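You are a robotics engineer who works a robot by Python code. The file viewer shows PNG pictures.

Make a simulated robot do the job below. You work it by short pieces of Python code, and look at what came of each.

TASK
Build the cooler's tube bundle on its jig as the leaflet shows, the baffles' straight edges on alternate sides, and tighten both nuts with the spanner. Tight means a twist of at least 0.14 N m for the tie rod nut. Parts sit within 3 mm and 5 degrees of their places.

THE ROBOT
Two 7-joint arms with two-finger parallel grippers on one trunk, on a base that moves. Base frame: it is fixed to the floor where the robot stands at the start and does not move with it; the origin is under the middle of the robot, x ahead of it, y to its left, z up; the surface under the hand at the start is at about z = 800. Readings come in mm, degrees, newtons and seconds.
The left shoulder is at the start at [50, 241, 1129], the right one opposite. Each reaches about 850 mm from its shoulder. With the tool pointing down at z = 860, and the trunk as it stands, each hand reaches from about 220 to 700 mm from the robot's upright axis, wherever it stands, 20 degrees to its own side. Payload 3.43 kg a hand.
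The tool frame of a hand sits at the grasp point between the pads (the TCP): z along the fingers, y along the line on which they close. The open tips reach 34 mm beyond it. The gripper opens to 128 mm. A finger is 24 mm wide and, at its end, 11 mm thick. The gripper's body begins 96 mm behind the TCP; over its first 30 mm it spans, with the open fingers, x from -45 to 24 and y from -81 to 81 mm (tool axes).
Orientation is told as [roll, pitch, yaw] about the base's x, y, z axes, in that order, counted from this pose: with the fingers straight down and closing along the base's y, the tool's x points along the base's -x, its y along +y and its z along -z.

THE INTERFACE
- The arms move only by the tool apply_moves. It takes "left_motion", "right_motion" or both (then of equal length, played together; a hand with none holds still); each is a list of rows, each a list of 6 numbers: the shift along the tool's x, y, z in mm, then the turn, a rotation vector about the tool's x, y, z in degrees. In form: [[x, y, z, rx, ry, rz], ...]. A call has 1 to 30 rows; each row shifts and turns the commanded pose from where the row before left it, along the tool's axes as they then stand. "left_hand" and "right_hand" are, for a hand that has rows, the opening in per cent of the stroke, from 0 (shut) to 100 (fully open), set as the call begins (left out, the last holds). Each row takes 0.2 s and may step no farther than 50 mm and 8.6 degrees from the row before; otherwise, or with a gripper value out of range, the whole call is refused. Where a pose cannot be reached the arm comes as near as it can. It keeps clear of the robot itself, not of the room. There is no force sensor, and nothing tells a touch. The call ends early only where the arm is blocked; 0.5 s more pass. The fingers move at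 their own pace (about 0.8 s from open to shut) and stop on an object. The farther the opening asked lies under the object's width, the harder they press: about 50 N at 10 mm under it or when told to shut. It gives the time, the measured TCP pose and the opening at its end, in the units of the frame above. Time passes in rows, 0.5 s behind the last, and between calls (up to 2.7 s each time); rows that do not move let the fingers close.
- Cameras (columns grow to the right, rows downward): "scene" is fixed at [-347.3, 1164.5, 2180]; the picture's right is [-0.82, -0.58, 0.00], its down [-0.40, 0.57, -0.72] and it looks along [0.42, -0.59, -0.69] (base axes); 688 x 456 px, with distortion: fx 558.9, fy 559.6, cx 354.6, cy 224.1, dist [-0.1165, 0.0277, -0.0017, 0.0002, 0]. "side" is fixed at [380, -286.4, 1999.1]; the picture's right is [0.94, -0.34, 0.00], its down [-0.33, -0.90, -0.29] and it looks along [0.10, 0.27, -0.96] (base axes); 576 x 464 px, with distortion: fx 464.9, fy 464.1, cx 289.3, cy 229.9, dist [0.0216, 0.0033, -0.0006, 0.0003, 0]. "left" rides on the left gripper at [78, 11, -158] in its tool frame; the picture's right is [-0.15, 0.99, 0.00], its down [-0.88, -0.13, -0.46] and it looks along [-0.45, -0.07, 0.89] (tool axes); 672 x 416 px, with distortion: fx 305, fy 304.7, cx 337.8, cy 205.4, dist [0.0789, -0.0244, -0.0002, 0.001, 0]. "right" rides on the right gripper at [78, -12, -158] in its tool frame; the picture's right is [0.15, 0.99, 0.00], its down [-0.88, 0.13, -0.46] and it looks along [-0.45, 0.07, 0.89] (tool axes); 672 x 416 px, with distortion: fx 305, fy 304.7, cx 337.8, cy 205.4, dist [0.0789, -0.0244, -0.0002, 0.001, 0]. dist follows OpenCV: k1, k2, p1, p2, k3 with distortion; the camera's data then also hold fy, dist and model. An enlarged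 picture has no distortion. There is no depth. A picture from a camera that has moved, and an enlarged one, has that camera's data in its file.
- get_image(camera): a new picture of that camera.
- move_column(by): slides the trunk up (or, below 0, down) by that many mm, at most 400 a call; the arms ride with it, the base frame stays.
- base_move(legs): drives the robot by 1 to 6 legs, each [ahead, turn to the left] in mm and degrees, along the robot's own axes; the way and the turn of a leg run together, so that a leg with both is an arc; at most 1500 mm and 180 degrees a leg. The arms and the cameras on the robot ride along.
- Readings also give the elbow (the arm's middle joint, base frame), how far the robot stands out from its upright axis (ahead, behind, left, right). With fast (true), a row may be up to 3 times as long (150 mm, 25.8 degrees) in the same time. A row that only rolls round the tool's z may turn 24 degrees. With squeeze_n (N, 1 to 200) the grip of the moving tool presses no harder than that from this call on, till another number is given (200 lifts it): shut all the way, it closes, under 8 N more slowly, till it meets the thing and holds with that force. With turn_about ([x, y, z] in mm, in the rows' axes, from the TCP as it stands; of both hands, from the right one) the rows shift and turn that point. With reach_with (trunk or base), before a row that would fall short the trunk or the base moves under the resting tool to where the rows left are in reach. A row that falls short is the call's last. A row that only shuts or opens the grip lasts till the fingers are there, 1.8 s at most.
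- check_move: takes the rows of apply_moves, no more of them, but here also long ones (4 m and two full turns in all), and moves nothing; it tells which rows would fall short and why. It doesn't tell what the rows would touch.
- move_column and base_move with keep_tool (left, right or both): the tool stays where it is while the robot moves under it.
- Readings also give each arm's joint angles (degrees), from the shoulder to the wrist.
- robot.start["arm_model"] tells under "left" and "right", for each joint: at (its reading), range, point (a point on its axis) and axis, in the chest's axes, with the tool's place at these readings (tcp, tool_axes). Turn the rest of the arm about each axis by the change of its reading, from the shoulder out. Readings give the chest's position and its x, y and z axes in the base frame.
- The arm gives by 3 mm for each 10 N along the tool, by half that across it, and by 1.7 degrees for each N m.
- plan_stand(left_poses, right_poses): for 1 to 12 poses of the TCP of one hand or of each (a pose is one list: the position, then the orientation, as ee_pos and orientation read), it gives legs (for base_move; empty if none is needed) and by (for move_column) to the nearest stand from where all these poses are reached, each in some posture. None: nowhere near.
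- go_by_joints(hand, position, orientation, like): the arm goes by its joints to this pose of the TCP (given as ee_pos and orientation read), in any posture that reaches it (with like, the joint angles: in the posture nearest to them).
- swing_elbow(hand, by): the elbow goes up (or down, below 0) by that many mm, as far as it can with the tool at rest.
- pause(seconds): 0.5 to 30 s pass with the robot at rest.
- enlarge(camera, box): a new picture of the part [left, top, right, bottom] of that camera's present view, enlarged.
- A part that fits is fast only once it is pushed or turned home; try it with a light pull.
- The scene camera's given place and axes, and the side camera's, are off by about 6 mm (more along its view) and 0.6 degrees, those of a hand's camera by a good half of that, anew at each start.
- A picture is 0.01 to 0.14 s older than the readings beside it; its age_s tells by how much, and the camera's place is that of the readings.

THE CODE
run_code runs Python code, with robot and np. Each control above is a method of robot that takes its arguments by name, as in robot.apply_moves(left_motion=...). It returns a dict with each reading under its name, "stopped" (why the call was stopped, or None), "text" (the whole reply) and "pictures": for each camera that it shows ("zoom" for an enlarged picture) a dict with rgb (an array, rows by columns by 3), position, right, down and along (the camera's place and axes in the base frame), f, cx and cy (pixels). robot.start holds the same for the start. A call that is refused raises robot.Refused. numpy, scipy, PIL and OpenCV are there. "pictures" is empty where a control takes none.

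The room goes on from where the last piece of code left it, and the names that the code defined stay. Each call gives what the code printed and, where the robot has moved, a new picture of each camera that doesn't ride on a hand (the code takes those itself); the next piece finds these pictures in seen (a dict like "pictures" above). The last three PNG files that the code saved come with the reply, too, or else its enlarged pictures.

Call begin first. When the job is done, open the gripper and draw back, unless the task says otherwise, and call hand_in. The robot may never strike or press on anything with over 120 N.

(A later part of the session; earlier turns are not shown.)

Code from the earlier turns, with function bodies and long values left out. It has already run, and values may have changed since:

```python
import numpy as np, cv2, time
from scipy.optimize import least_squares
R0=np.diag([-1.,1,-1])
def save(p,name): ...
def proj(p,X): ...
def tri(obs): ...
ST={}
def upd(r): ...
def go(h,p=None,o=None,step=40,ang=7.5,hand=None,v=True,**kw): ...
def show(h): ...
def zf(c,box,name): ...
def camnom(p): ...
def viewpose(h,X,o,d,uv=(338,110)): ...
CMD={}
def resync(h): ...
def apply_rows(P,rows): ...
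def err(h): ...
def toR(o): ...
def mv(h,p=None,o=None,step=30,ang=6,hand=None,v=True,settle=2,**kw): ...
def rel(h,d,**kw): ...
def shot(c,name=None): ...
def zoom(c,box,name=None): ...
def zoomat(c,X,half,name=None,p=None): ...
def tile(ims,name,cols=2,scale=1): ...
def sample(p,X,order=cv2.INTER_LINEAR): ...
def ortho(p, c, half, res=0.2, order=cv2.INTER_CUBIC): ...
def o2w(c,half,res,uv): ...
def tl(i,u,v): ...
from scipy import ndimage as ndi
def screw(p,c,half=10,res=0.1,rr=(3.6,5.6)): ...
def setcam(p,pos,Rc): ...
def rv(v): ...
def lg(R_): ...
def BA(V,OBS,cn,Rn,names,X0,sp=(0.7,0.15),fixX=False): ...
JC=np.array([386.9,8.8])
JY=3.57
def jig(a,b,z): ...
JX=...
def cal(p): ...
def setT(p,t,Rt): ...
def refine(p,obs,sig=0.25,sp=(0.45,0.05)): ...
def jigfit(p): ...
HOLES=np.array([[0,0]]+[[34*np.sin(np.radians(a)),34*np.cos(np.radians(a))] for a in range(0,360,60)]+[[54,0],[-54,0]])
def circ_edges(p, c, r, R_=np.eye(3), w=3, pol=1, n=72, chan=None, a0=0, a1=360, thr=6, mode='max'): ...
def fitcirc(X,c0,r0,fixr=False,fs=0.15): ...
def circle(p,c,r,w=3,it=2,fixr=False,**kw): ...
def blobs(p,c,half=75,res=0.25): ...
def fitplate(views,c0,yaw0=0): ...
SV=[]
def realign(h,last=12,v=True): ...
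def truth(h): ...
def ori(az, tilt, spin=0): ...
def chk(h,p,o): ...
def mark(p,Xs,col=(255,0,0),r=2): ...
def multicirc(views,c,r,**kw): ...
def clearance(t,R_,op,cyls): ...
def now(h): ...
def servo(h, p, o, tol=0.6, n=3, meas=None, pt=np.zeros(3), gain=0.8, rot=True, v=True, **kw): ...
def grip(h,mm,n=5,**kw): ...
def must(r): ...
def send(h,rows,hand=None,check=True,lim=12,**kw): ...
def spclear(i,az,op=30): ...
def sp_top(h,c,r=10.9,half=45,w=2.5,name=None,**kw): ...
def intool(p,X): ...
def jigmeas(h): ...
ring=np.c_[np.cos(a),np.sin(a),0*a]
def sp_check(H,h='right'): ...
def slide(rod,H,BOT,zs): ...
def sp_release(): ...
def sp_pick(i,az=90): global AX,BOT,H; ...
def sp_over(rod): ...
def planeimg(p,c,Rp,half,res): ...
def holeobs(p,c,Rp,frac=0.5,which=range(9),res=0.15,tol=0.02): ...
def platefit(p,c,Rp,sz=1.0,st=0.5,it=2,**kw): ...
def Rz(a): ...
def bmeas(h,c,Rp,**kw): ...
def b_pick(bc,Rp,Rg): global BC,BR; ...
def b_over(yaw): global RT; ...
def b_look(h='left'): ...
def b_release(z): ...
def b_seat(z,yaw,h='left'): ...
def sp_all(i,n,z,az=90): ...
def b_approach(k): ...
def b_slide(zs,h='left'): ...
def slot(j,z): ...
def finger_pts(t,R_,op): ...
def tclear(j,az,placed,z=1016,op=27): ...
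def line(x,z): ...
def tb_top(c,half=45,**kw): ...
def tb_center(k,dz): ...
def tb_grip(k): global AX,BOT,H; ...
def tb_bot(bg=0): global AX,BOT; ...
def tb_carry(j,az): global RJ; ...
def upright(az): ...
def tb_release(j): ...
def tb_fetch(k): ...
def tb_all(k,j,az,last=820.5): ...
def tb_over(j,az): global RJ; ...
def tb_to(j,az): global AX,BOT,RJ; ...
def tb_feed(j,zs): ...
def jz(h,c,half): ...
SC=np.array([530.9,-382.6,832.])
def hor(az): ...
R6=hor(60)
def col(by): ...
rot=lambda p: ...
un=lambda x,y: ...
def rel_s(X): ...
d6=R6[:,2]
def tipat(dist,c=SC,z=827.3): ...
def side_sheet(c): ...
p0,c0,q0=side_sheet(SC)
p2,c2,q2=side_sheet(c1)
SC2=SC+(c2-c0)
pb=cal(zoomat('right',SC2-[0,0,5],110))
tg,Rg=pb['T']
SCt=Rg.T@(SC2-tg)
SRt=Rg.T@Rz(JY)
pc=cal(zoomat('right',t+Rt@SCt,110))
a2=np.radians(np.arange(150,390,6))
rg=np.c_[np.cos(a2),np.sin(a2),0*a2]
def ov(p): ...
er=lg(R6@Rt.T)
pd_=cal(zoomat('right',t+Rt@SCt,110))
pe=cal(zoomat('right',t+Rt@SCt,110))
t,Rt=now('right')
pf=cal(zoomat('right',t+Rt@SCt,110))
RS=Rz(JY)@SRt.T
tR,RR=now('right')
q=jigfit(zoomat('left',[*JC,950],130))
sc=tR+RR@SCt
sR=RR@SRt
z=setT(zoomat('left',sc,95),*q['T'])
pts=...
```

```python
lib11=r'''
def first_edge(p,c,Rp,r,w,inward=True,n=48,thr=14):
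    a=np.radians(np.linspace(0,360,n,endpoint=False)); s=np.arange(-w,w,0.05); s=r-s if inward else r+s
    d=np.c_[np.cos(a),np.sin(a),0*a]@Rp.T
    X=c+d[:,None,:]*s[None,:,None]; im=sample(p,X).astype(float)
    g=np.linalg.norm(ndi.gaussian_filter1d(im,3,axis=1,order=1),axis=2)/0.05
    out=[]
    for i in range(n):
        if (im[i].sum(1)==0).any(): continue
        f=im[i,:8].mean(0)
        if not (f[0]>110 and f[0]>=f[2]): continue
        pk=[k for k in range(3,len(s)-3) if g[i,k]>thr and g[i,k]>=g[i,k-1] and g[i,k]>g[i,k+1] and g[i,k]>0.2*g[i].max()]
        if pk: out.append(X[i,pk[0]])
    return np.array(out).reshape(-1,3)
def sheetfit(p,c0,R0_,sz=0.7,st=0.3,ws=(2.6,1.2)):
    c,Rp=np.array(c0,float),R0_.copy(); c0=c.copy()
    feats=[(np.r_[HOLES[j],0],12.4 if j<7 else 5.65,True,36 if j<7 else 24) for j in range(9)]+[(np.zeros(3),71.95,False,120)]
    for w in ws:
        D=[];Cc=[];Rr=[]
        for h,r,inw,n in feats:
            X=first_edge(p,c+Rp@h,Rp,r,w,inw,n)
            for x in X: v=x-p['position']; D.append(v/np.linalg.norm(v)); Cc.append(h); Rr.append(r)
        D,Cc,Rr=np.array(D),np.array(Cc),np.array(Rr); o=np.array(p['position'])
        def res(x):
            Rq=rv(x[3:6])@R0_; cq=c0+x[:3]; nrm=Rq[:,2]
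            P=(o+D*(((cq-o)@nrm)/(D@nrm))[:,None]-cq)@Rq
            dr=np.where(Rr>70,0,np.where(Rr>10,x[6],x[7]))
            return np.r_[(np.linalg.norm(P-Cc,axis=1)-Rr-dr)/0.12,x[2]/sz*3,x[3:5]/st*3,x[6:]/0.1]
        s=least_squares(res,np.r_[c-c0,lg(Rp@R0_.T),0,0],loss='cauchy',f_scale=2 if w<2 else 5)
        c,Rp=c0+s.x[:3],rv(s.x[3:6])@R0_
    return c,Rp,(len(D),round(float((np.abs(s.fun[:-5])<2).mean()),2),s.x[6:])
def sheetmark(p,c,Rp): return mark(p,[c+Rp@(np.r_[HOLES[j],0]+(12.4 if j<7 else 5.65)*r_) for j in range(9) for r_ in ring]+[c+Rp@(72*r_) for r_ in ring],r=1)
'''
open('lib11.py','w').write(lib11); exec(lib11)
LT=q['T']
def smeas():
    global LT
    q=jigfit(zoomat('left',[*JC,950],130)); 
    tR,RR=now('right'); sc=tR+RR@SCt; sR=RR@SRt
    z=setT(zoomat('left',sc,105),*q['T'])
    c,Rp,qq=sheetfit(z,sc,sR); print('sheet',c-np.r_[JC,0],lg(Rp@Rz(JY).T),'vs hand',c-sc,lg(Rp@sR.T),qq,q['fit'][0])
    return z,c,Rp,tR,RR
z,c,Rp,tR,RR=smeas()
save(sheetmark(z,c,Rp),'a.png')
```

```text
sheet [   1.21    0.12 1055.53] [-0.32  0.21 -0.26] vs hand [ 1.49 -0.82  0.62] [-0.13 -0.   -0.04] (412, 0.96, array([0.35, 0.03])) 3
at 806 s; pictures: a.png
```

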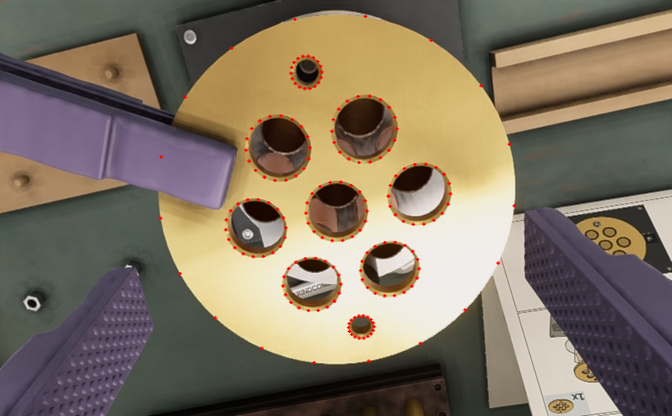

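```python
SCt=RR.T@(c-tR); SRt=RR.T@Rp
TG=np.array([387.1,8.8])
def s_servo(zt,n=4,tol=0.45):
    for i in range(n+1):
        z,c,Rp,tR,RR=smeas(); e=np.r_[TG,zt]-c; er=lg(Rz(JY)@Rp.T)
        if (np.linalg.norm(e[:2])<tol and abs(e[2])<1 and np.abs(er).max()<0.25) or i==n: break
        g=np.array([0.7,0.7,0.7 if abs(e[2])<3 else 1]); Rn_=rv(er*0.7)@CMD['right'][1]
        mv('right',CMD['right'][0]+CMD['right'][1]@SCt+g*e-Rn_@SCt,Rn_,step=3,v=False,settle=3)
    return z,c,Rp
z,c,Rp=s_servo(1044,n=1)
z,c,Rp=s_servo(1038.8)
q=jigfit(zoomat('left',[*JC,950],130)); zn=setT(zoomat('left',JX['rn'],30),*q['T'])
t,Rt=now('right')
tile([sheetmark(z,c,Rp),mark(zn,JX['rn']+3*ring,r=1),np.ascontiguousarray(np.rot90(zoomat('right',[*JC,1025],90)['rgb'],-1))[130:546]],'a.png')
```

```text
sheet [   1.19    0.11 1055.55] [-0.32  0.25 -0.26] vs hand [-0.02 -0.02  0.02] [-0.01  0.04  0.  ] (412, 0.96, array([0.35, 0.04])) 3
sheet [   0.66    0.19 1043.99] [ 0.08 -0.12 -0.18] vs hand [-1.22  0.18 -0.72] [-0.02  0.04 -0.11] (412, 0.95, array([0.33, 0.01])) 2
sheet [   0.64    0.19 1044.07] [ 0.1  -0.14 -0.17] vs hand [-1.25  0.19 -0.64] [-0.    0.01 -0.1 ] (412, 0.93, array([ 0.29, -0.02])) 2
sheet [   0.45   -0.89 1039.4 ] [ 0.09 -0.18 -0.19] vs hand [-0.39  0.41  0.49] [-0.03 -0.01 -0.12] (412, 0.95, array([0.33, 0.  ])) 2
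sheet [   0.81    0.22 1039.48] [-0.07 -0.31  0.32] vs hand [0.04 0.31 0.01] [ 0.   -0.01 -0.11] (412, 0.93, array([0.32, 0.  ])) 2
sheet [  -0.04   -0.11 1038.26] [-0.05  0.25  0.35] vs hand [-0.1  -0.12 -0.79] [ 0.    0.02 -0.06] (412, 0.96, array([0.33, 0.  ])) 2
sheet [   0.25   -0.03 1038.31] [-0.27  0.06 -0.1 ] vs hand [-0.58 -0.43 -0.26] [-0.04  0.01 -0.11] (412, 0.93, array([ 0.29, -0.03])) 2
at 811 s; pictures: scene, side, a.png
```

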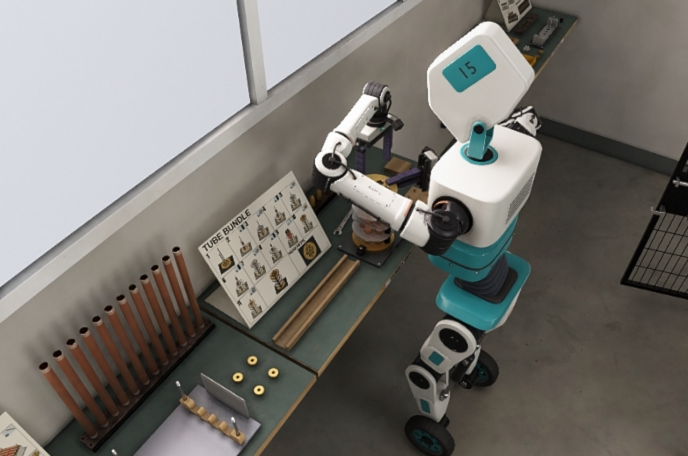

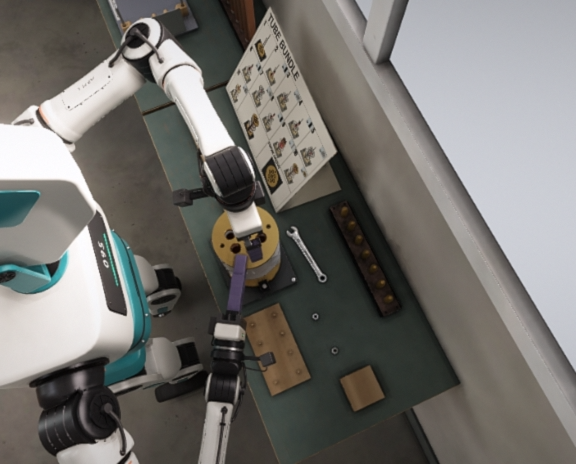

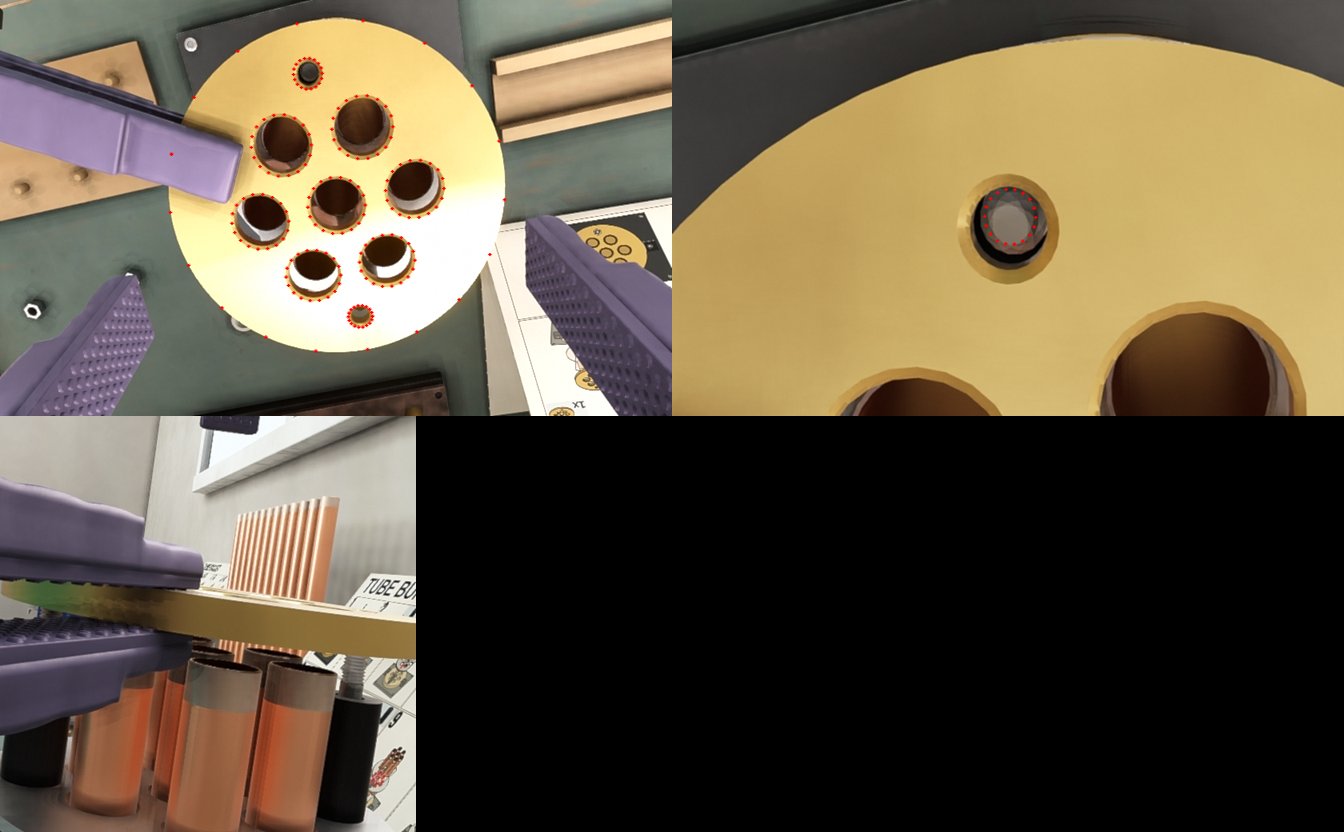

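```python
outs=[]
def s_down(zs):
    global c
    for zt in zs:
        rel('right',[0,0,zt-c[2]],step=1.5,v=False,settle=3)
        z,c,Rp,tR,RR=smeas(); print('   err',err('right'),ST['right_opening']); outs.append(z)
        if c[2]-zt>2 or np.abs(lg(Rp@Rz(JY).T)).max()>1.0: print('RESISTANCE'); return False
    return True
ok=s_down([1034,1030,1026,1023])
tile(outs[-4:],'a.png')
```

```text
sheet [   0.1     0.45 1035.83] [-0.27  0.11 -0.11] vs hand [-0.08  0.77 -0.65] [-0.07  0.01 -0.09] (412, 0.96, array([0.34, 0.03])) 2
   err (array([-1.04,  1.17,  0.59]), array([-0.22,  0.18,  0.2 ])) 9.9
sheet [  -0.29   -0.19 1028.37] [-0.29  0.13 -0.13] vs hand [-0.16  0.21 -0.89] [ 0.02  0.03 -0.14] (412, 0.95, array([0.32, 0.01])) 2
   err (array([-1.24, -0.33, -0.59]), array([-0.45,  0.18,  0.2 ])) 9.9
sheet [   0.12   -0.33 1026.02] [-0.27  0.11 -0.09] vs hand [ 0.28  0.68 -0.51] [ 0.01  0.07 -0.07] (412, 0.97, array([0.32, 0.01])) 2
   err (array([-2.54,  0.47, -1.51]), array([-0.4 ,  0.04,  0.2 ])) 9.9
sheet [  -0.34    0.65 1023.16] [-0.26  0.09 -0.15] vs hand [-0.38 -0.27  0.26] [ 0.01  0.01 -0.12] (412, 0.97, array([ 0.32, -0.01])) 2
   err (array([-2.34,  2.27, -1.5 ]), array([-0.4 ,  0.04,  0.1 ])) 9.9
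at 816 s; pictures: scene, side, a.png
```

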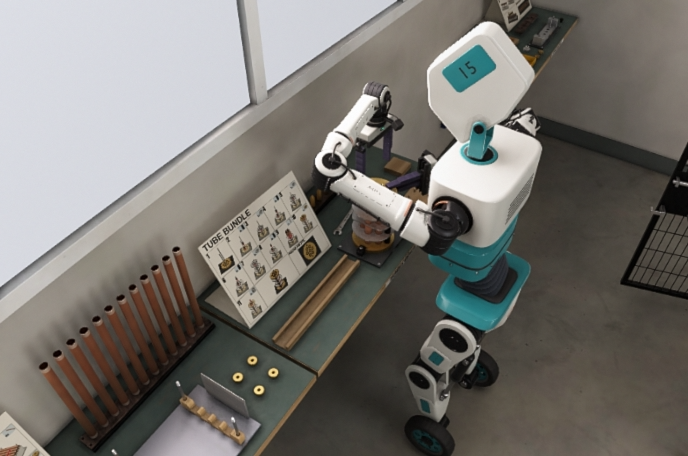

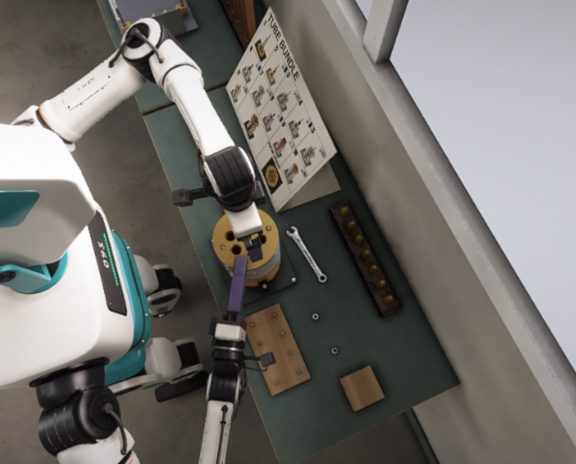

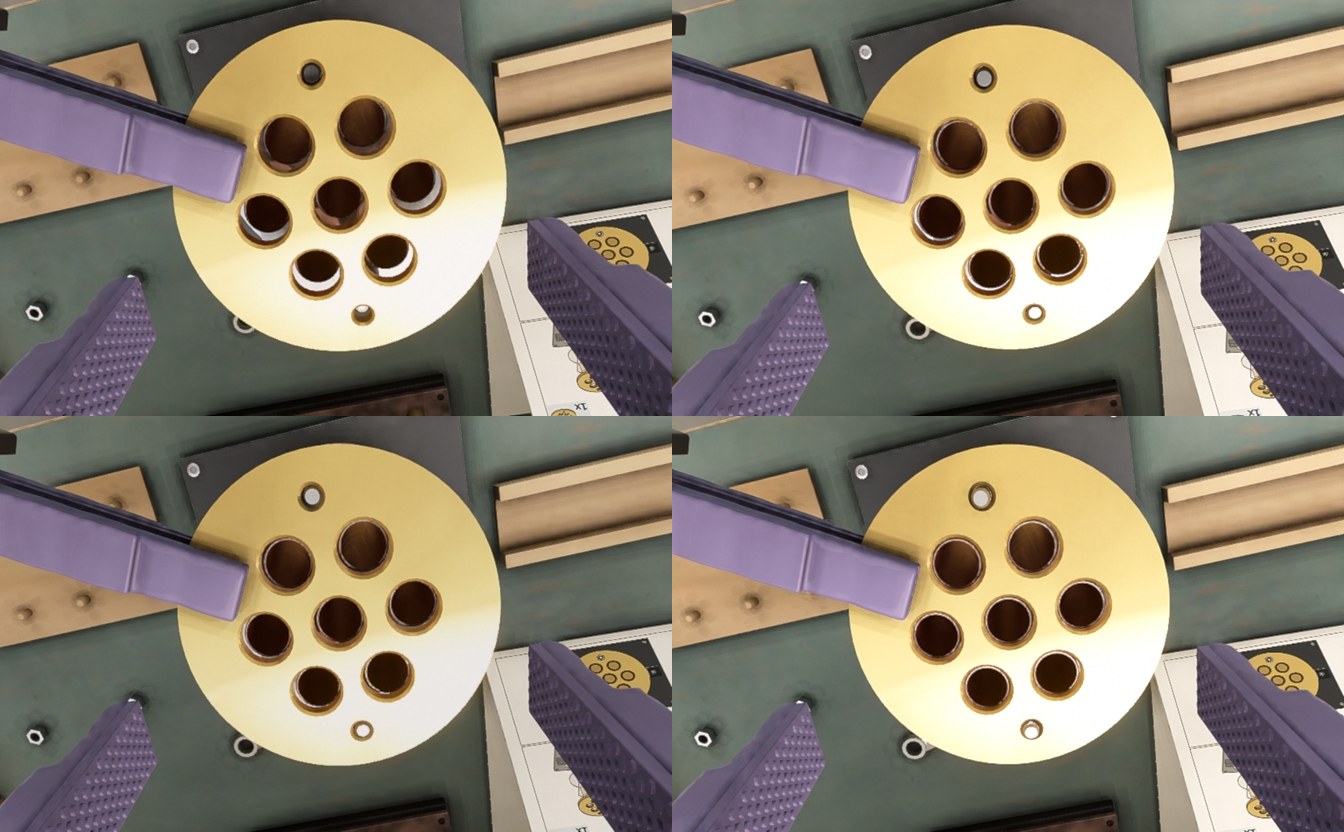

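```python
ok=s_down([1020,1017.3])
if ok:
    rel('right',[0,0,-1],v=False); z,c,Rp,tR,RR=smeas(); print(err('right'))
    grip('right',28,n=6,squeeze_n=200); print(err('right'))
    SCt0=SCt
    rel('right',-d6*20,step=4); rel('right',-d6*35,step=10)
    q=jigfit(zoomat('left',[*JC,950],130)); z=setT(zoomat('left',[*JC,1017],105),*q['T'])
    c,Rp,qq=sheetfit(z,np.r_[JC,1017.4],Rz(JY),sz=2,st=1); print(c,lg(Rp@Rz(JY).T),qq)
    pr=cal(zoomat('right',[*JC,1012],100))
    tile([z,np.ascontiguousarray(np.rot90(pr['rgb'],-1))],'a.png')
```

```text
sheet [  -0.21    0.58 1021.3 ] [ 0.03  0.11 -0.17] vs hand [-0.84  0.01 -0.98] [-0.01 -0.   -0.05] (412, 0.98, array([0.32, 0.02])) 2
   err (array([-1.24,  1.77, -0.03]), array([-0.09,  0.22, -0.  ])) 9.9
sheet [   0.05    0.47 1017.75] [ 0.27 -0.06 -0.18] vs hand [-0.19  0.57 -0.78] [-0.03 -0.1  -0.11] (412, 0.96, array([0.34, 0.02])) 2
   err (array([-1.04,  1.37, -0.23]), array([0.22, 0.18, 0.1 ])) 9.9
sheet [   0.05    0.46 1017.73] [ 0.36 -0.07 -0.18] vs hand [-0.33  0.34  0.11] [-0.03 -0.12 -0.06] (412, 0.96, array([0.35, 0.03])) 2
(array([-1.04,  1.37,  0.57]), array([ 0.31,  0.13, -0.  ]))
right opening 27.5
(array([-1.14,  2.47, -2.13]), array([ 0.09, -0.09, -0.  ]))
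right cmd [ 342.84  -79.48 1011.93] [-90.28  -0.04 153.4 ] err [-1.54  1.48 -1.23] [ 0.13 -0.   -0.  ] open 27.5 q [ 25  73 -72 132  47  20 -92]
right cmd [ 327.26 -110.82 1011.93] [-90.28  -0.04 153.4 ] err [-1.66  2.12 -1.73] [ 0.13 -0.   -0.  ] open 27.5 q [ 24  81 -74 133  42  27 -87]
[ 386.86    9.45 1017.38] [-0.07 -0.02 -0.16] (420, 0.96, array([0.35, 0.03]))
at 825 s; pictures: scene, side, a.png
```

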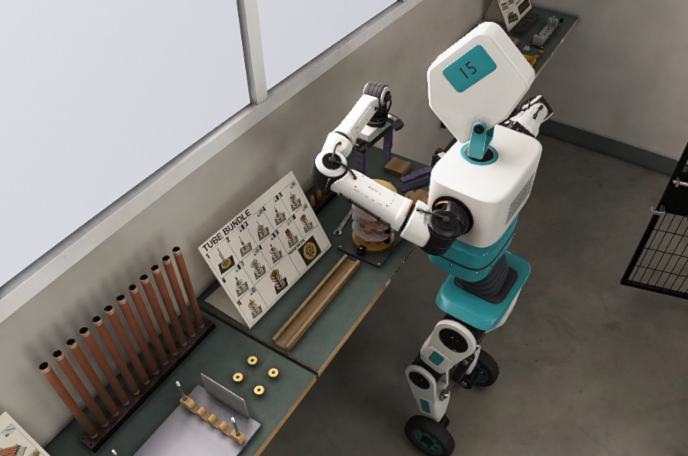

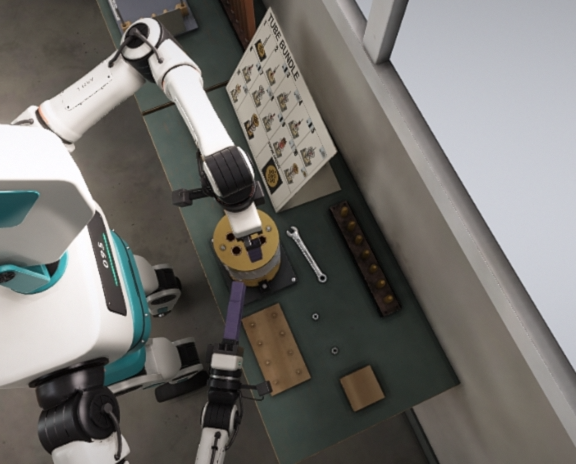

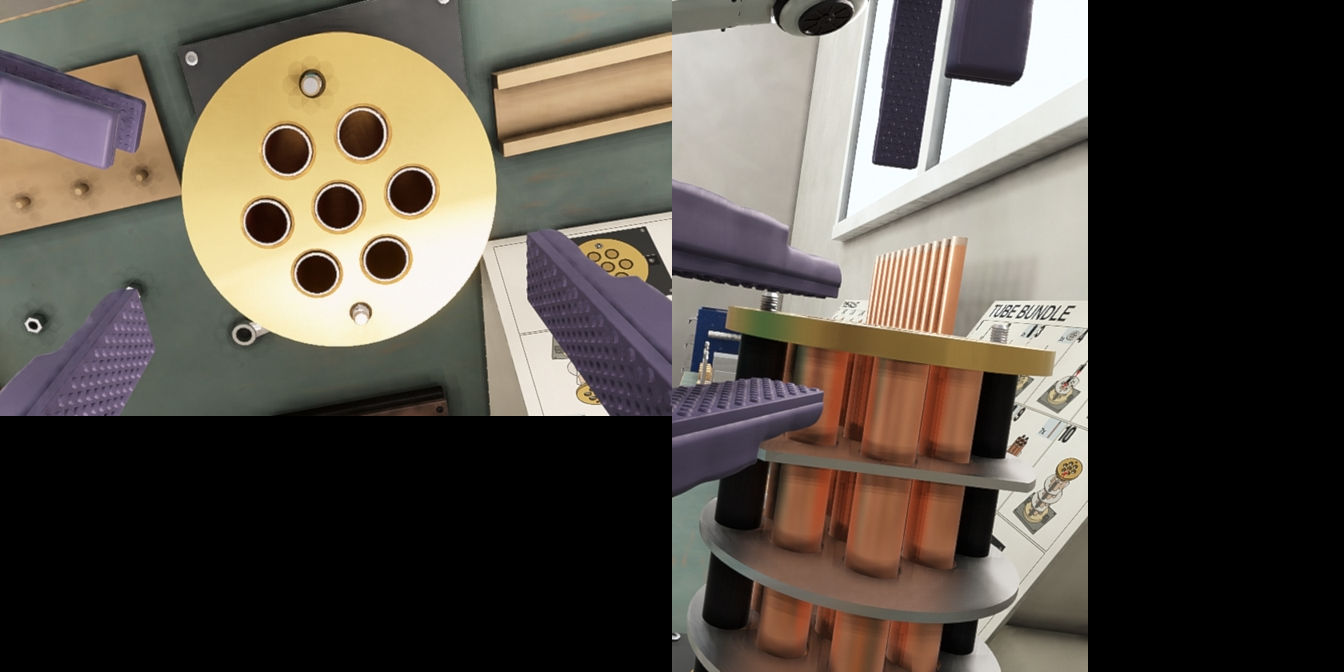

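```python
mv('left',[390,230,1150],[-40,0,0])
mv('right',[380,-220,1040],R6)
mv('right',[480,-230,1000],[0,0,0] if False else ori(90,10,180),hand=100)
realign('right',3)
NV=[]
for t,R_ in (([495,-235,920],ori(90,15,180)),([500,-150,930],ori(90,15,180)),([520,-170,900],ori(85,45,180))):
    mv('right',t,R_); f=shot('right')
    NV.append([cal(zoomat('right',X,hh,p=f)) for X,hh in (([484,-184,808],35),([502,-280,808],35),([525,-30,803],130))])
tile([p for v in NV for p in v],'a.png',3,0.66)
```

```text
left cmd [ 390.  230. 1150.] [-40.   0.  -0.] err [ 0.3 -0.   1.3] [-0.1 -0.1 -0.2] open 127.8 q [  84   74  -63  110  -53   84 -139]
right cmd [ 380. -220. 1040.] [-90.    -0.   153.57] err [ 0.2  0.9 -2.5] [0.22 0.   0.03] open 27.5 q [ 31  90 -72 118  24  44 -55]
right cmd [ 480. -230. 1000.] [ -0.  10. -90.] err [-2.8  0.7 -1. ] [-0.3   0.1  -0.08] open 127.8 q [ 80  51 -75  98 -89  91 -44]
right realign [ 0.02  0.03 -0.02] resid [1.23 0.61 0.64]
right cmd [ 495. -235.  920.] [  0.  15. -90.] err [ 1.  -0.4 -1.4] [-0.2 -0.   0.2] open 127.8 q [ 70  51 -76  91 -91  80 -52]
right cmd [ 500. -150.  930.] [  0.  15. -90.] err [-0.2 -0.5  2. ] [-0.3   0.1   0.13] open 127.8 q [ 73  40 -77  91 -94  81 -41]
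right cmd [ 520. -170.  900.] [  0.  45. -95.] err [ 1.1 -0.5  0.3] [ 0.11  0.06 -0.03] open 127.8 q [ 55  48 -66  80 -69  62 -70]
at 839 s; pictures: scene, side, a.png
```

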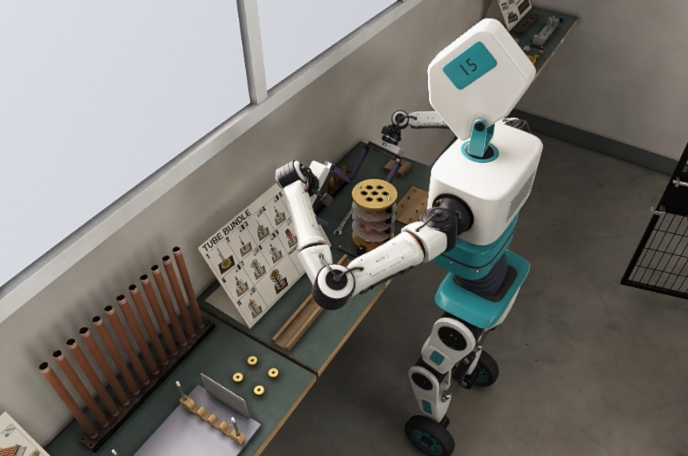

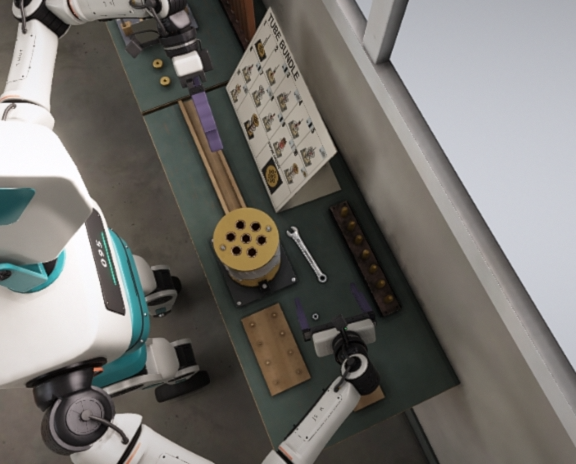

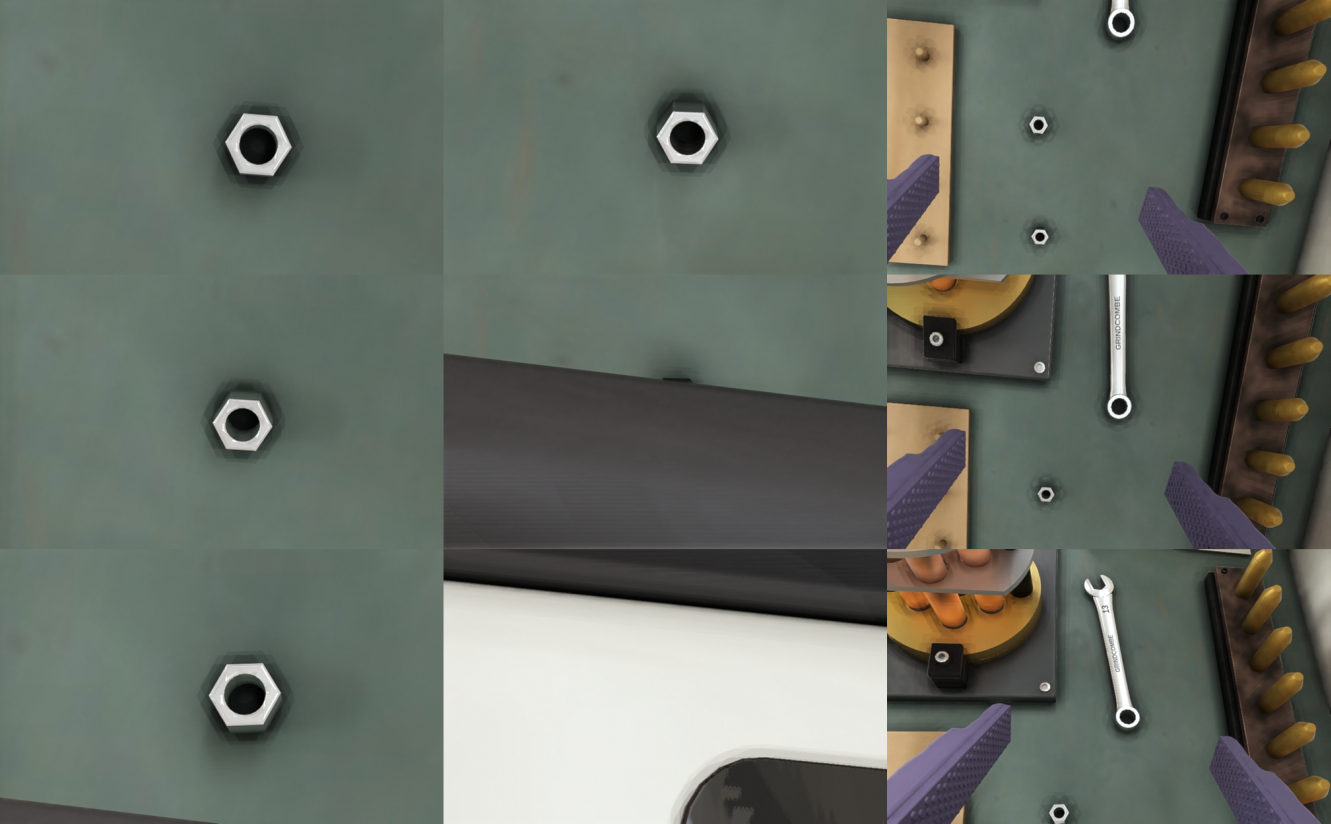

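```python
lib12=r'''
def hexpts(c,a,af=13,Rp=np.eye(3),n=4):
    V=[c+Rp@np.array([np.cos(np.radians(a+30+60*k)),np.sin(np.radians(a+30+60*k)),0])*af/np.sqrt(3) for k in range(7)]
    return np.array([V[k]+(V[k+1]-V[k])*s for k in range(6) for s in np.arange(n)/n])
def hexfit(p,c0,a0=None,search=3.0,pol=-1,af=12.9,use=None,fixc=False):
    # a: direction of a flat's normal, deg mod 60. maximises edge strength on the hexagon + bore
    half=14;res=0.08
    im=ortho(p,c0,half,res).astype(np.float32); n=im.shape[0]//2
    G=[ndi.gaussian_filter(im,(2,2,0),order=o) for o in ((1,0,0),(0,1,0))]  # d/drow, d/dcol
    def score(x):
        ang=np.radians(x[2]+60*np.arange(6)); N=np.c_[np.cos(ang),np.sin(ang)]; T=np.c_[-N[:,1],N[:,0]]
        s=np.linspace(-2.8,2.8,9); P=x[:2]+N[:,None]*af/2+T[:,None]*s[None,:,None]; Nn=np.repeat(N[:,None],9,1)
        rr,cc=n-P[...,0]/res,n-P[...,1]/res
        g=np.stack([-(ndi.map_coordinates(G[0][...,k],[rr,cc],order=1)*Nn[...,0]+ndi.map_coordinates(G[1][...,k],[rr,cc],order=1)*Nn[...,1]) for k in range(3)],-1)
        v=np.linalg.norm(g,axis=-1)/1.7 if pol==0 else np.maximum(pol*g.mean(-1),0)
        return np.sqrt(v+0.05).mean()
    gs=[0] if fixc else np.arange(-search,search+.01,0.4)
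    As=np.arange(0,60,5.) if a0 is None else a0+np.arange(-8,9,4.)
    best=max(((score(np.array([x,y,a])),x,y,a) for x in gs for y in gs for a in As))
    from scipy.optimize import minimize
    x0=np.array(best[1:],float)
    s=minimize(lambda x:-score(x),x0,method='Nelder-Mead',options=dict(initial_simplex=x0+np.vstack([np.zeros(3),np.diag([.2,.2,2.])]),xatol=0.02,fatol=1e-4))
    return np.r_[np.array(c0[:2])+s.x[:2],c0[2]],s.x[2]%60,round(-s.fun,2)
'''
open('lib12.py','w').write(lib12); exec(lib12)
NUT=[]
for k,(c0,vs) in enumerate((([486,-184,812],[NV[0][0],NV[1][0],NV[2][0],SV[1][3],SV[4][3]]),([503,-279,812],[NV[0][1],SV[1][3],SV[4][3],SV[3][3]]))):
    c0=np.array(c0,float)
    for it in range(2):
        fs=[hexfit(p,c0,search=5 if it==0 else 1.2) for p in vs]
        c0,e=tri([(p,proj(p,f[0])) for p,f in zip(vs,fs)])
    print(c0,e,[(round(float(f[1]),1),float(f[2])) for f in fs]); NUT.append((c0,np.median([f[1] for f in fs])))
print(circle(NV[0][0],NUT[0][0],4,pol=1,w=1))
tile([ortho(NV[2][2],[523,-30,805],95,0.22),ortho(SV[4][4],[523,-30,805],95,0.22)],'a.png')
```

```text
[ 488.09 -184.3   812.05] [1.38, 0.64, 0.43, 0.44, 0.8] [(34.1, 5.09), (34.3, 4.77), (34.0, 4.94), (34.0, 3.27), (34.0, 4.64)]
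[ 503.26 -279.02  811.19] [1.56, 0.7, 0.58, 1.39] [(35.7, 4.82), (35.5, 3.49), (35.5, 4.53), (35.7, 4.32)]
(array([ 489.37, -183.76,  812.05]), np.float64(4.302143580771239), 1.0)
at 839 s; pictures: a.png
```

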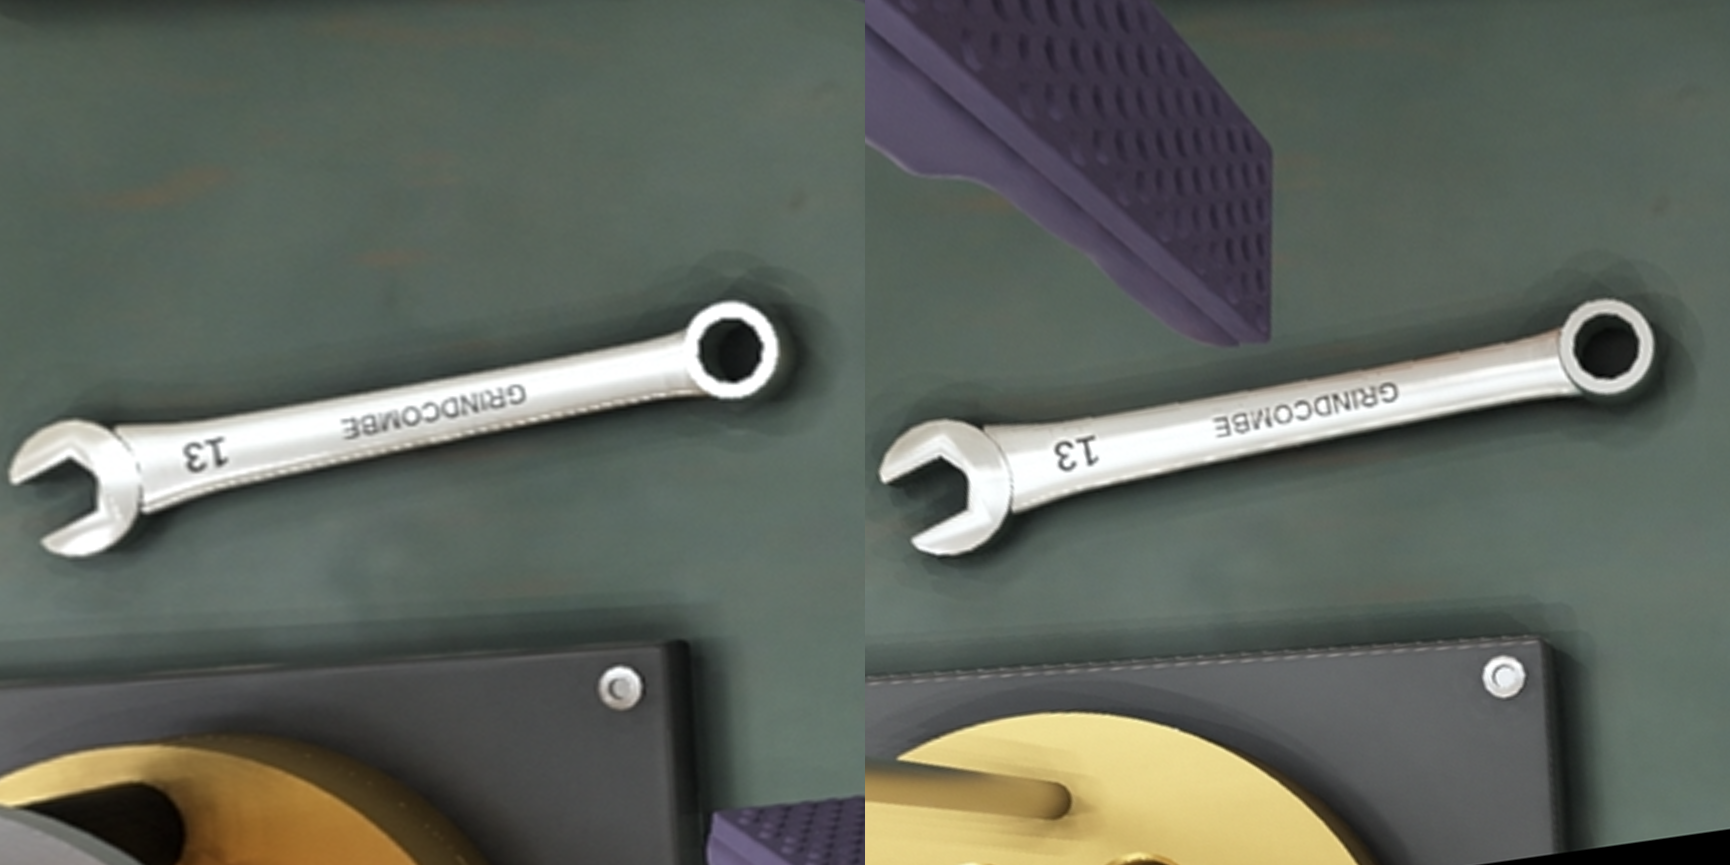

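```python
def nut_pick(k):
    global NH,NA
    c,a=NUT[k]; c=np.r_[c[:2],812.]; yaw=(a-90+30)%60-30; Rn_=Rz(yaw)@R0; print('yaw',yaw)
    mv('right',np.r_[c[:2],960],ori(90,10,180),v=False,hand=24/1.28,squeeze_n=200,settle=0)
    mv('right',np.r_[c[:2],900],Rn_,v=False); mv('right',np.r_[c[:2],856],Rn_,v=False,step=10)
    for it in range(5):
        p=cal(zoomat('right',c,35)); f=hexfit(p,c,a); t,Rt=p['T']
        e=f[0]+[0,0,40]-(t+Rt@[0,-0.5,0]); er=lg(Rz((f[1]-90+30)%60-30)@R0@Rt.T); print(e,er,f[1:])
        if np.linalg.norm(e[:2])<0.6 and abs(e[2])<1: break
        mv('right',CMD['right'][0]+e*0.7,rv(er*0.8)@CMD['right'][1],v=False,step=5)
    rel('right',[0,0,e[2]-14.5],step=4)
    p0=cal(zoomat('right',c,35)); f=hexfit(p0,c,a); print('down',intool(p0,f[0]),p0['T'][0])
    grip('right',0,n=7,squeeze_n=15)
    p1=cal(zoomat('right',c,35)); f=hexfit(p1,c,a); NH=intool(p1,f[0]); print('gripped',NH,f[1:],p1['T'][0])
    rel('right',[0,0,40],step=8)
    t,Rt=now('right'); p2=cal(zoomat('right',t+Rt@NH,35)); f=hexfit(p2,t+Rt@NH,a); print('lifted',intool(p2,f[0]),f[1:])
    NH=intool(p2,f[0]); tile([p0,p1,mark(p2,hexpts(f[0],f[1]),r=1)],'a.png')
nut_pick(0)
```

```text
yaw 4.048351422908489
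[ 0.1  -0.86 -3.52] [-0.02  0.06  0.08] (np.float64(34.10071237462803), np.float64(4.49))
[-0.53  0.15 -1.25] [-0.04  0.03  0.13] (np.float64(34.11003786645688), np.float64(4.35))
[-0.36  0.06 -0.45] [0.05 0.05 0.23] (np.float64(34.23955279145795), np.float64(4.45))
right cmd [ 487.79 -184.8   837.71] [-0.04  0.07  4.21] err [ 1.01 -0.1   0.19] [ 0.05 -0.07 -0.21] open 23.5 q [  70   36  -89   88 -106   79 -131]
down [ 0.49  0.18 25.89] [ 488.28 -184.75  837.89]
right opening 12.6
gripped [ 0.41 -0.45 25.79] (np.float64(33.87466390029516), np.float64(2.34)) [ 488.28 -184.7   837.79]
right cmd [ 487.79 -184.8   877.71] [-0.04  0.07  4.21] err [0.41 0.7  1.09] [ 0.05 -0.07 -0.21] open 12.6 q [  74   38  -87   91 -103   83 -130]
lifted [ 0.44 -0.42 25.79] (np.float64(34.02809279483555), np.float64(2.02))
at 852 s; pictures: scene, side, a.png
```

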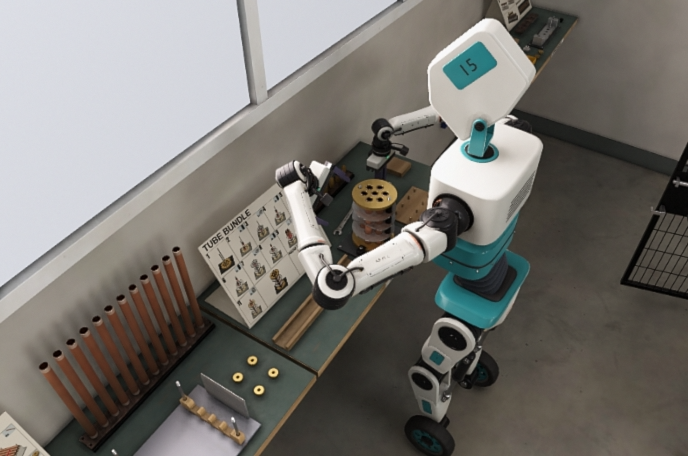

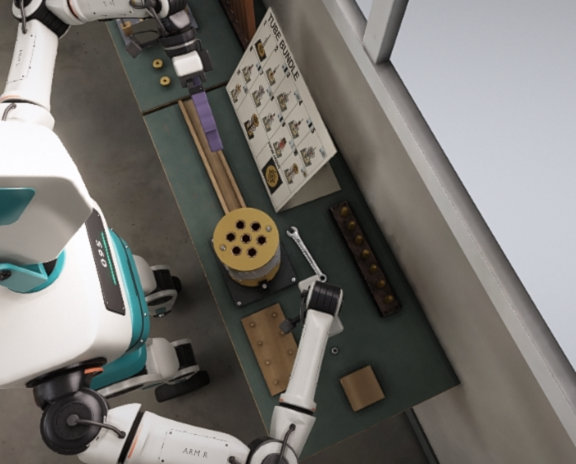

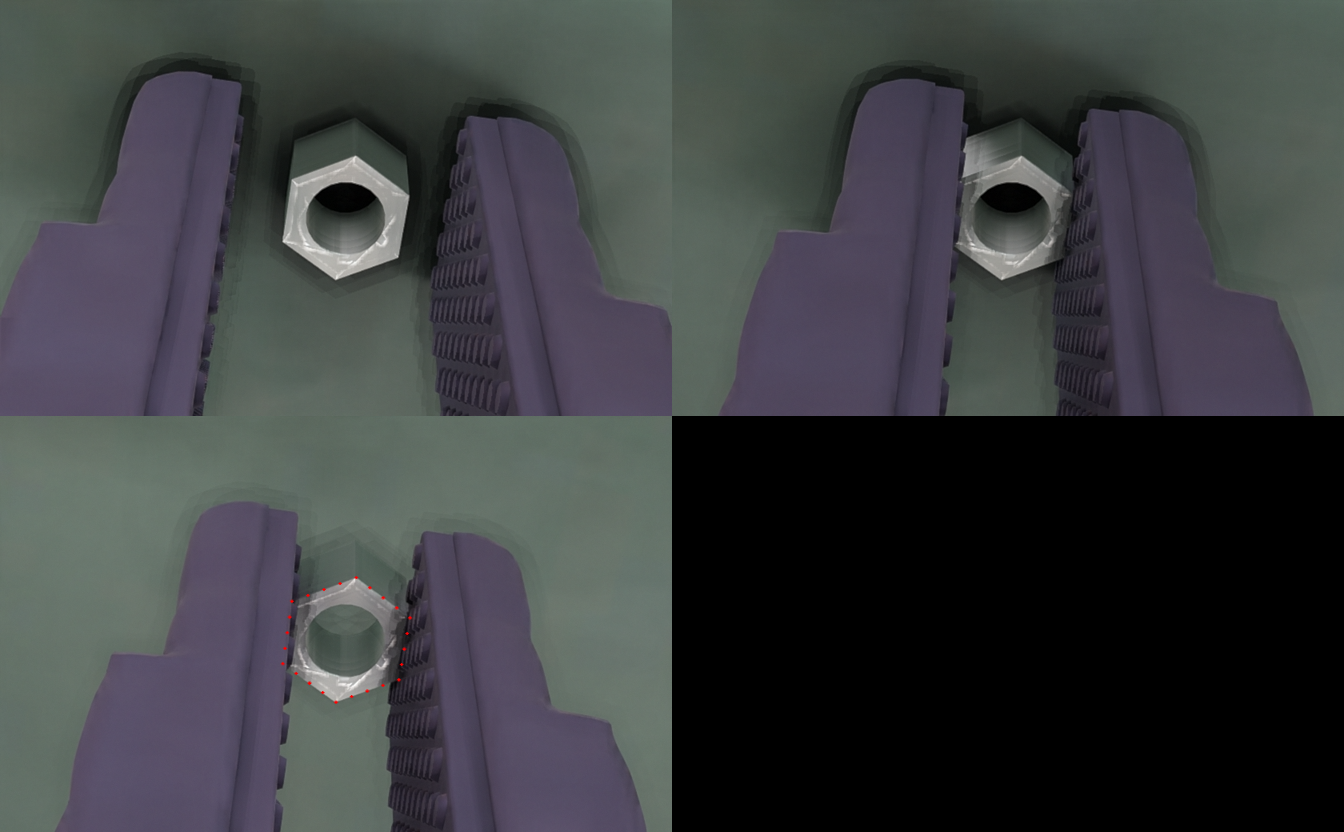

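```python
mv('left',[385,230,1080],ori(-90,65,180),hand=50,squeeze_n=200)
mv('left',[385,150,968],ori(-88,90,180)); print(ST['left_elbow'])
mv('right',[500,-150,1090],Rz(4)@R0,settle=0)
NB=NH+[0,0,12]; RN=Rz(45)@R0
mv('right',JX['rf']+[0,0,25]-RN@NB,RN)
def sheetcam(h):
    # refine the hand pose on the top sheet's holes
    p=cal(zoomat(h,[*JC,1017],140)); c,Rp,qq=sheetfit(p,SHC,SHR,sz=0.5,st=0.05,ws=(2.2,1.2))
    t,Rt=p['T']; return p,t-(c-SHC),Rt,qq
SHC=np.array([386.86,9.45,1017.4]); SHR=Rz(JY-0.16)
p,t,Rt,qq=sheetcam('right'); print(t-p['T'][0],qq)
o=cal(zoomat('left',JX['rf']+[0,0,5],35))
tile([p,o,shot('left')],'a.png')
```

```text
left cmd [ 385.  230. 1080.] [ 0. 65. 90.] err [ 0.2 -0.5  1.3] [-0.3  -0.04 -0.11] open 64.4 q [ 67  83 -73 107 -30  66 -85]
code89:3: UserWarning: Gimbal lock detected. Setting third angle to zero since it is not possible to uniquely determine all angles.
  mv('left',[385,150,968],ori(-88,90,180)); print(ST['left_elbow'])
left cmd [385. 150. 968.] [-92.  90.   0.] err [ 0.5 -0.6 -0.5] [-0.39 -0.1  -0.  ] open 64.4 q [  44   65  -80   94   -3   60 -126]
[155.7, 511.3, 1120.7]
right cmd [ 500. -150. 1090.] [-0.  0.  4.] err [-1.5 -0.9  0.3] [-0.  0.  0.] open 12.6 q [  96   31  -80   88  -86  103 -127]
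right cmd [ 440.81   12.77 1089.09] [-0.  0. 45.] err [-0.31 -0.57  1.71] [-0.   -0.28 -0.3 ] open 12.6 q [  96    9  -79   85  -85  102 -147]
[-0.39  0.73 -0.48] (387, 0.9, array([0.38, 0.04]))
at 862 s; pictures: scene, side, a.png
```

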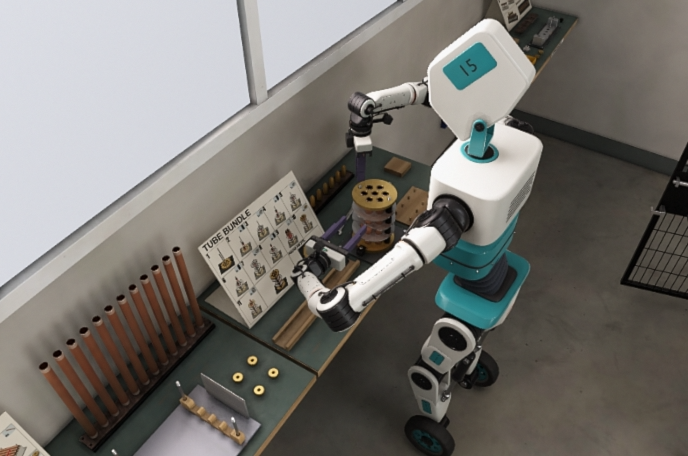

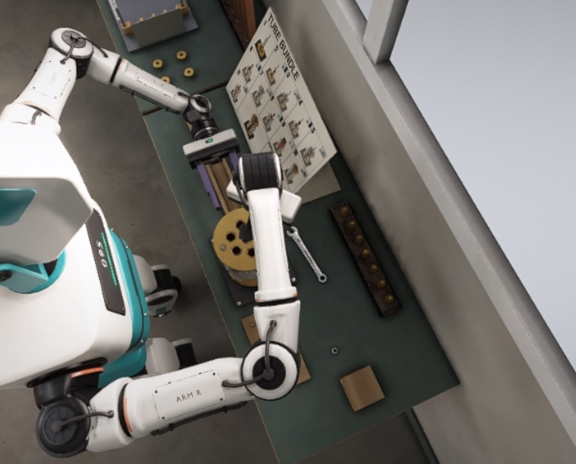

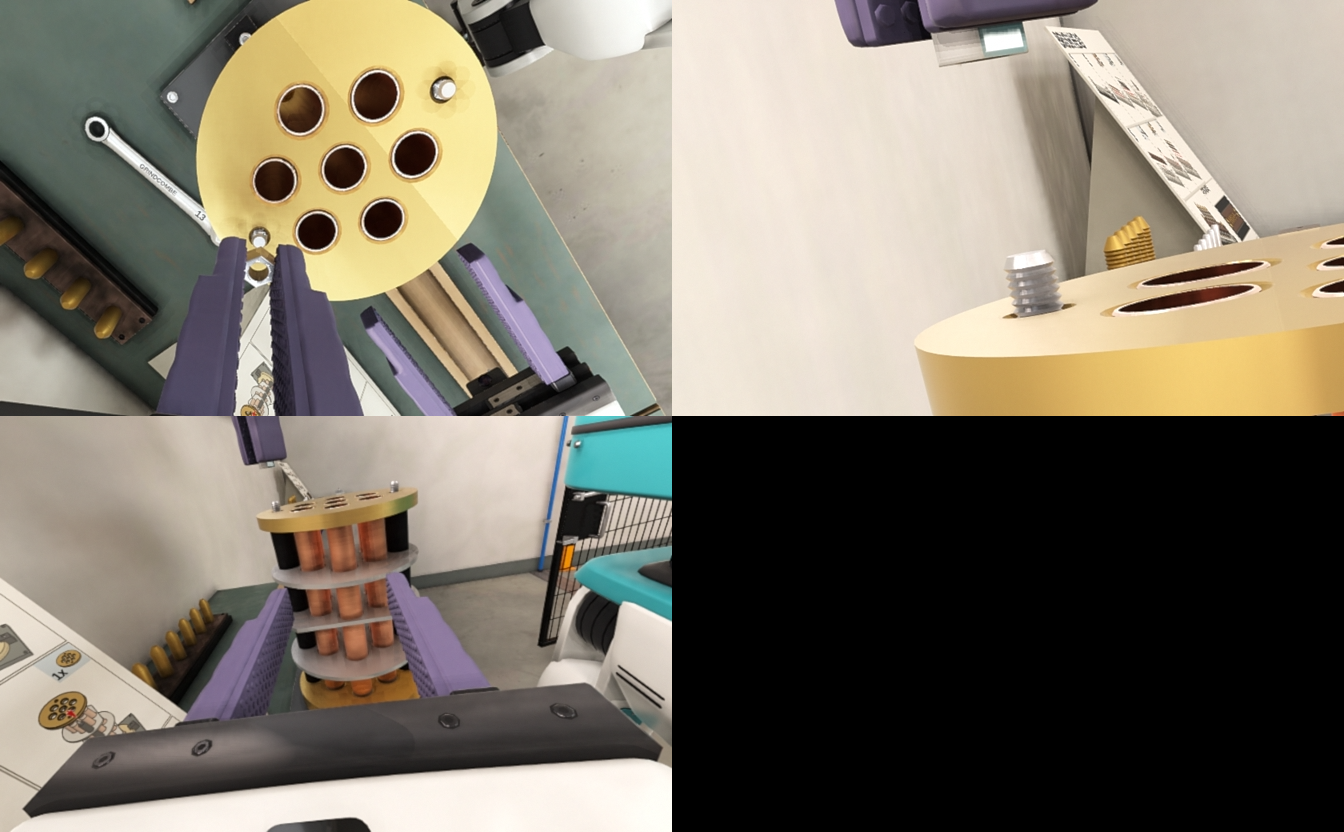

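```python
import warnings; warnings.filterwarnings('ignore')
def shm(h):
    p,t,Rt,qq=sheetcam(h); return t,Rt
t,Rt=shm('right'); zr=setT(zoomat('right',JX['rf'],30),t,Rt); zn=setT(zoomat('right',JX['rn'],30),t,Rt)
for z_,n in ((zr,'rf'),(zn,'rn')): print(n,circle(z_,JX[n],3,pol=0,w=0.8,thr=3,fixr=True),JX[n])
def sideview(c,half=14,res=0.07,h='left',lines=()):
    p=cal(zoomat(h,c,30)); v=np.array(c)-p['position']; v[2]=0; v/=np.linalg.norm(v)
    Rp=np.c_[[0,0,1.],np.cross([0,0,1.],v),-v]
    im,X=planeimg(p,np.array(c,float),Rp,half,res); n=im.shape[0]//2
    for zz in lines: 
        r_=int(round(n-(zz-c[2])/res)); im[r_,::6]=(255,0,0)
    im[::8,n]=(0,0,255)
    return im
tile([mark(ortho2,[0,0,0]) if False else ortho(z_,JX[n],10,0.05) for z_,n in ((zr,'rf'),(zn,'rn'))]+[sideview(JX[n],lines=(1017.4,1026.3)) for n in ('rf','rn')],'a.png',2)
```

```text
rf (array([ 440.65,   12.6 , 1026.3 ]), 3, 0.8888888888888888) [ 440.8    12.16 1026.3 ]
rn (array([ 333.14,    5.86, 1026.3 ]), 3, 0.9583333333333334) [ 333.      5.44 1026.3 ]
at 862 s; pictures: a.png
```

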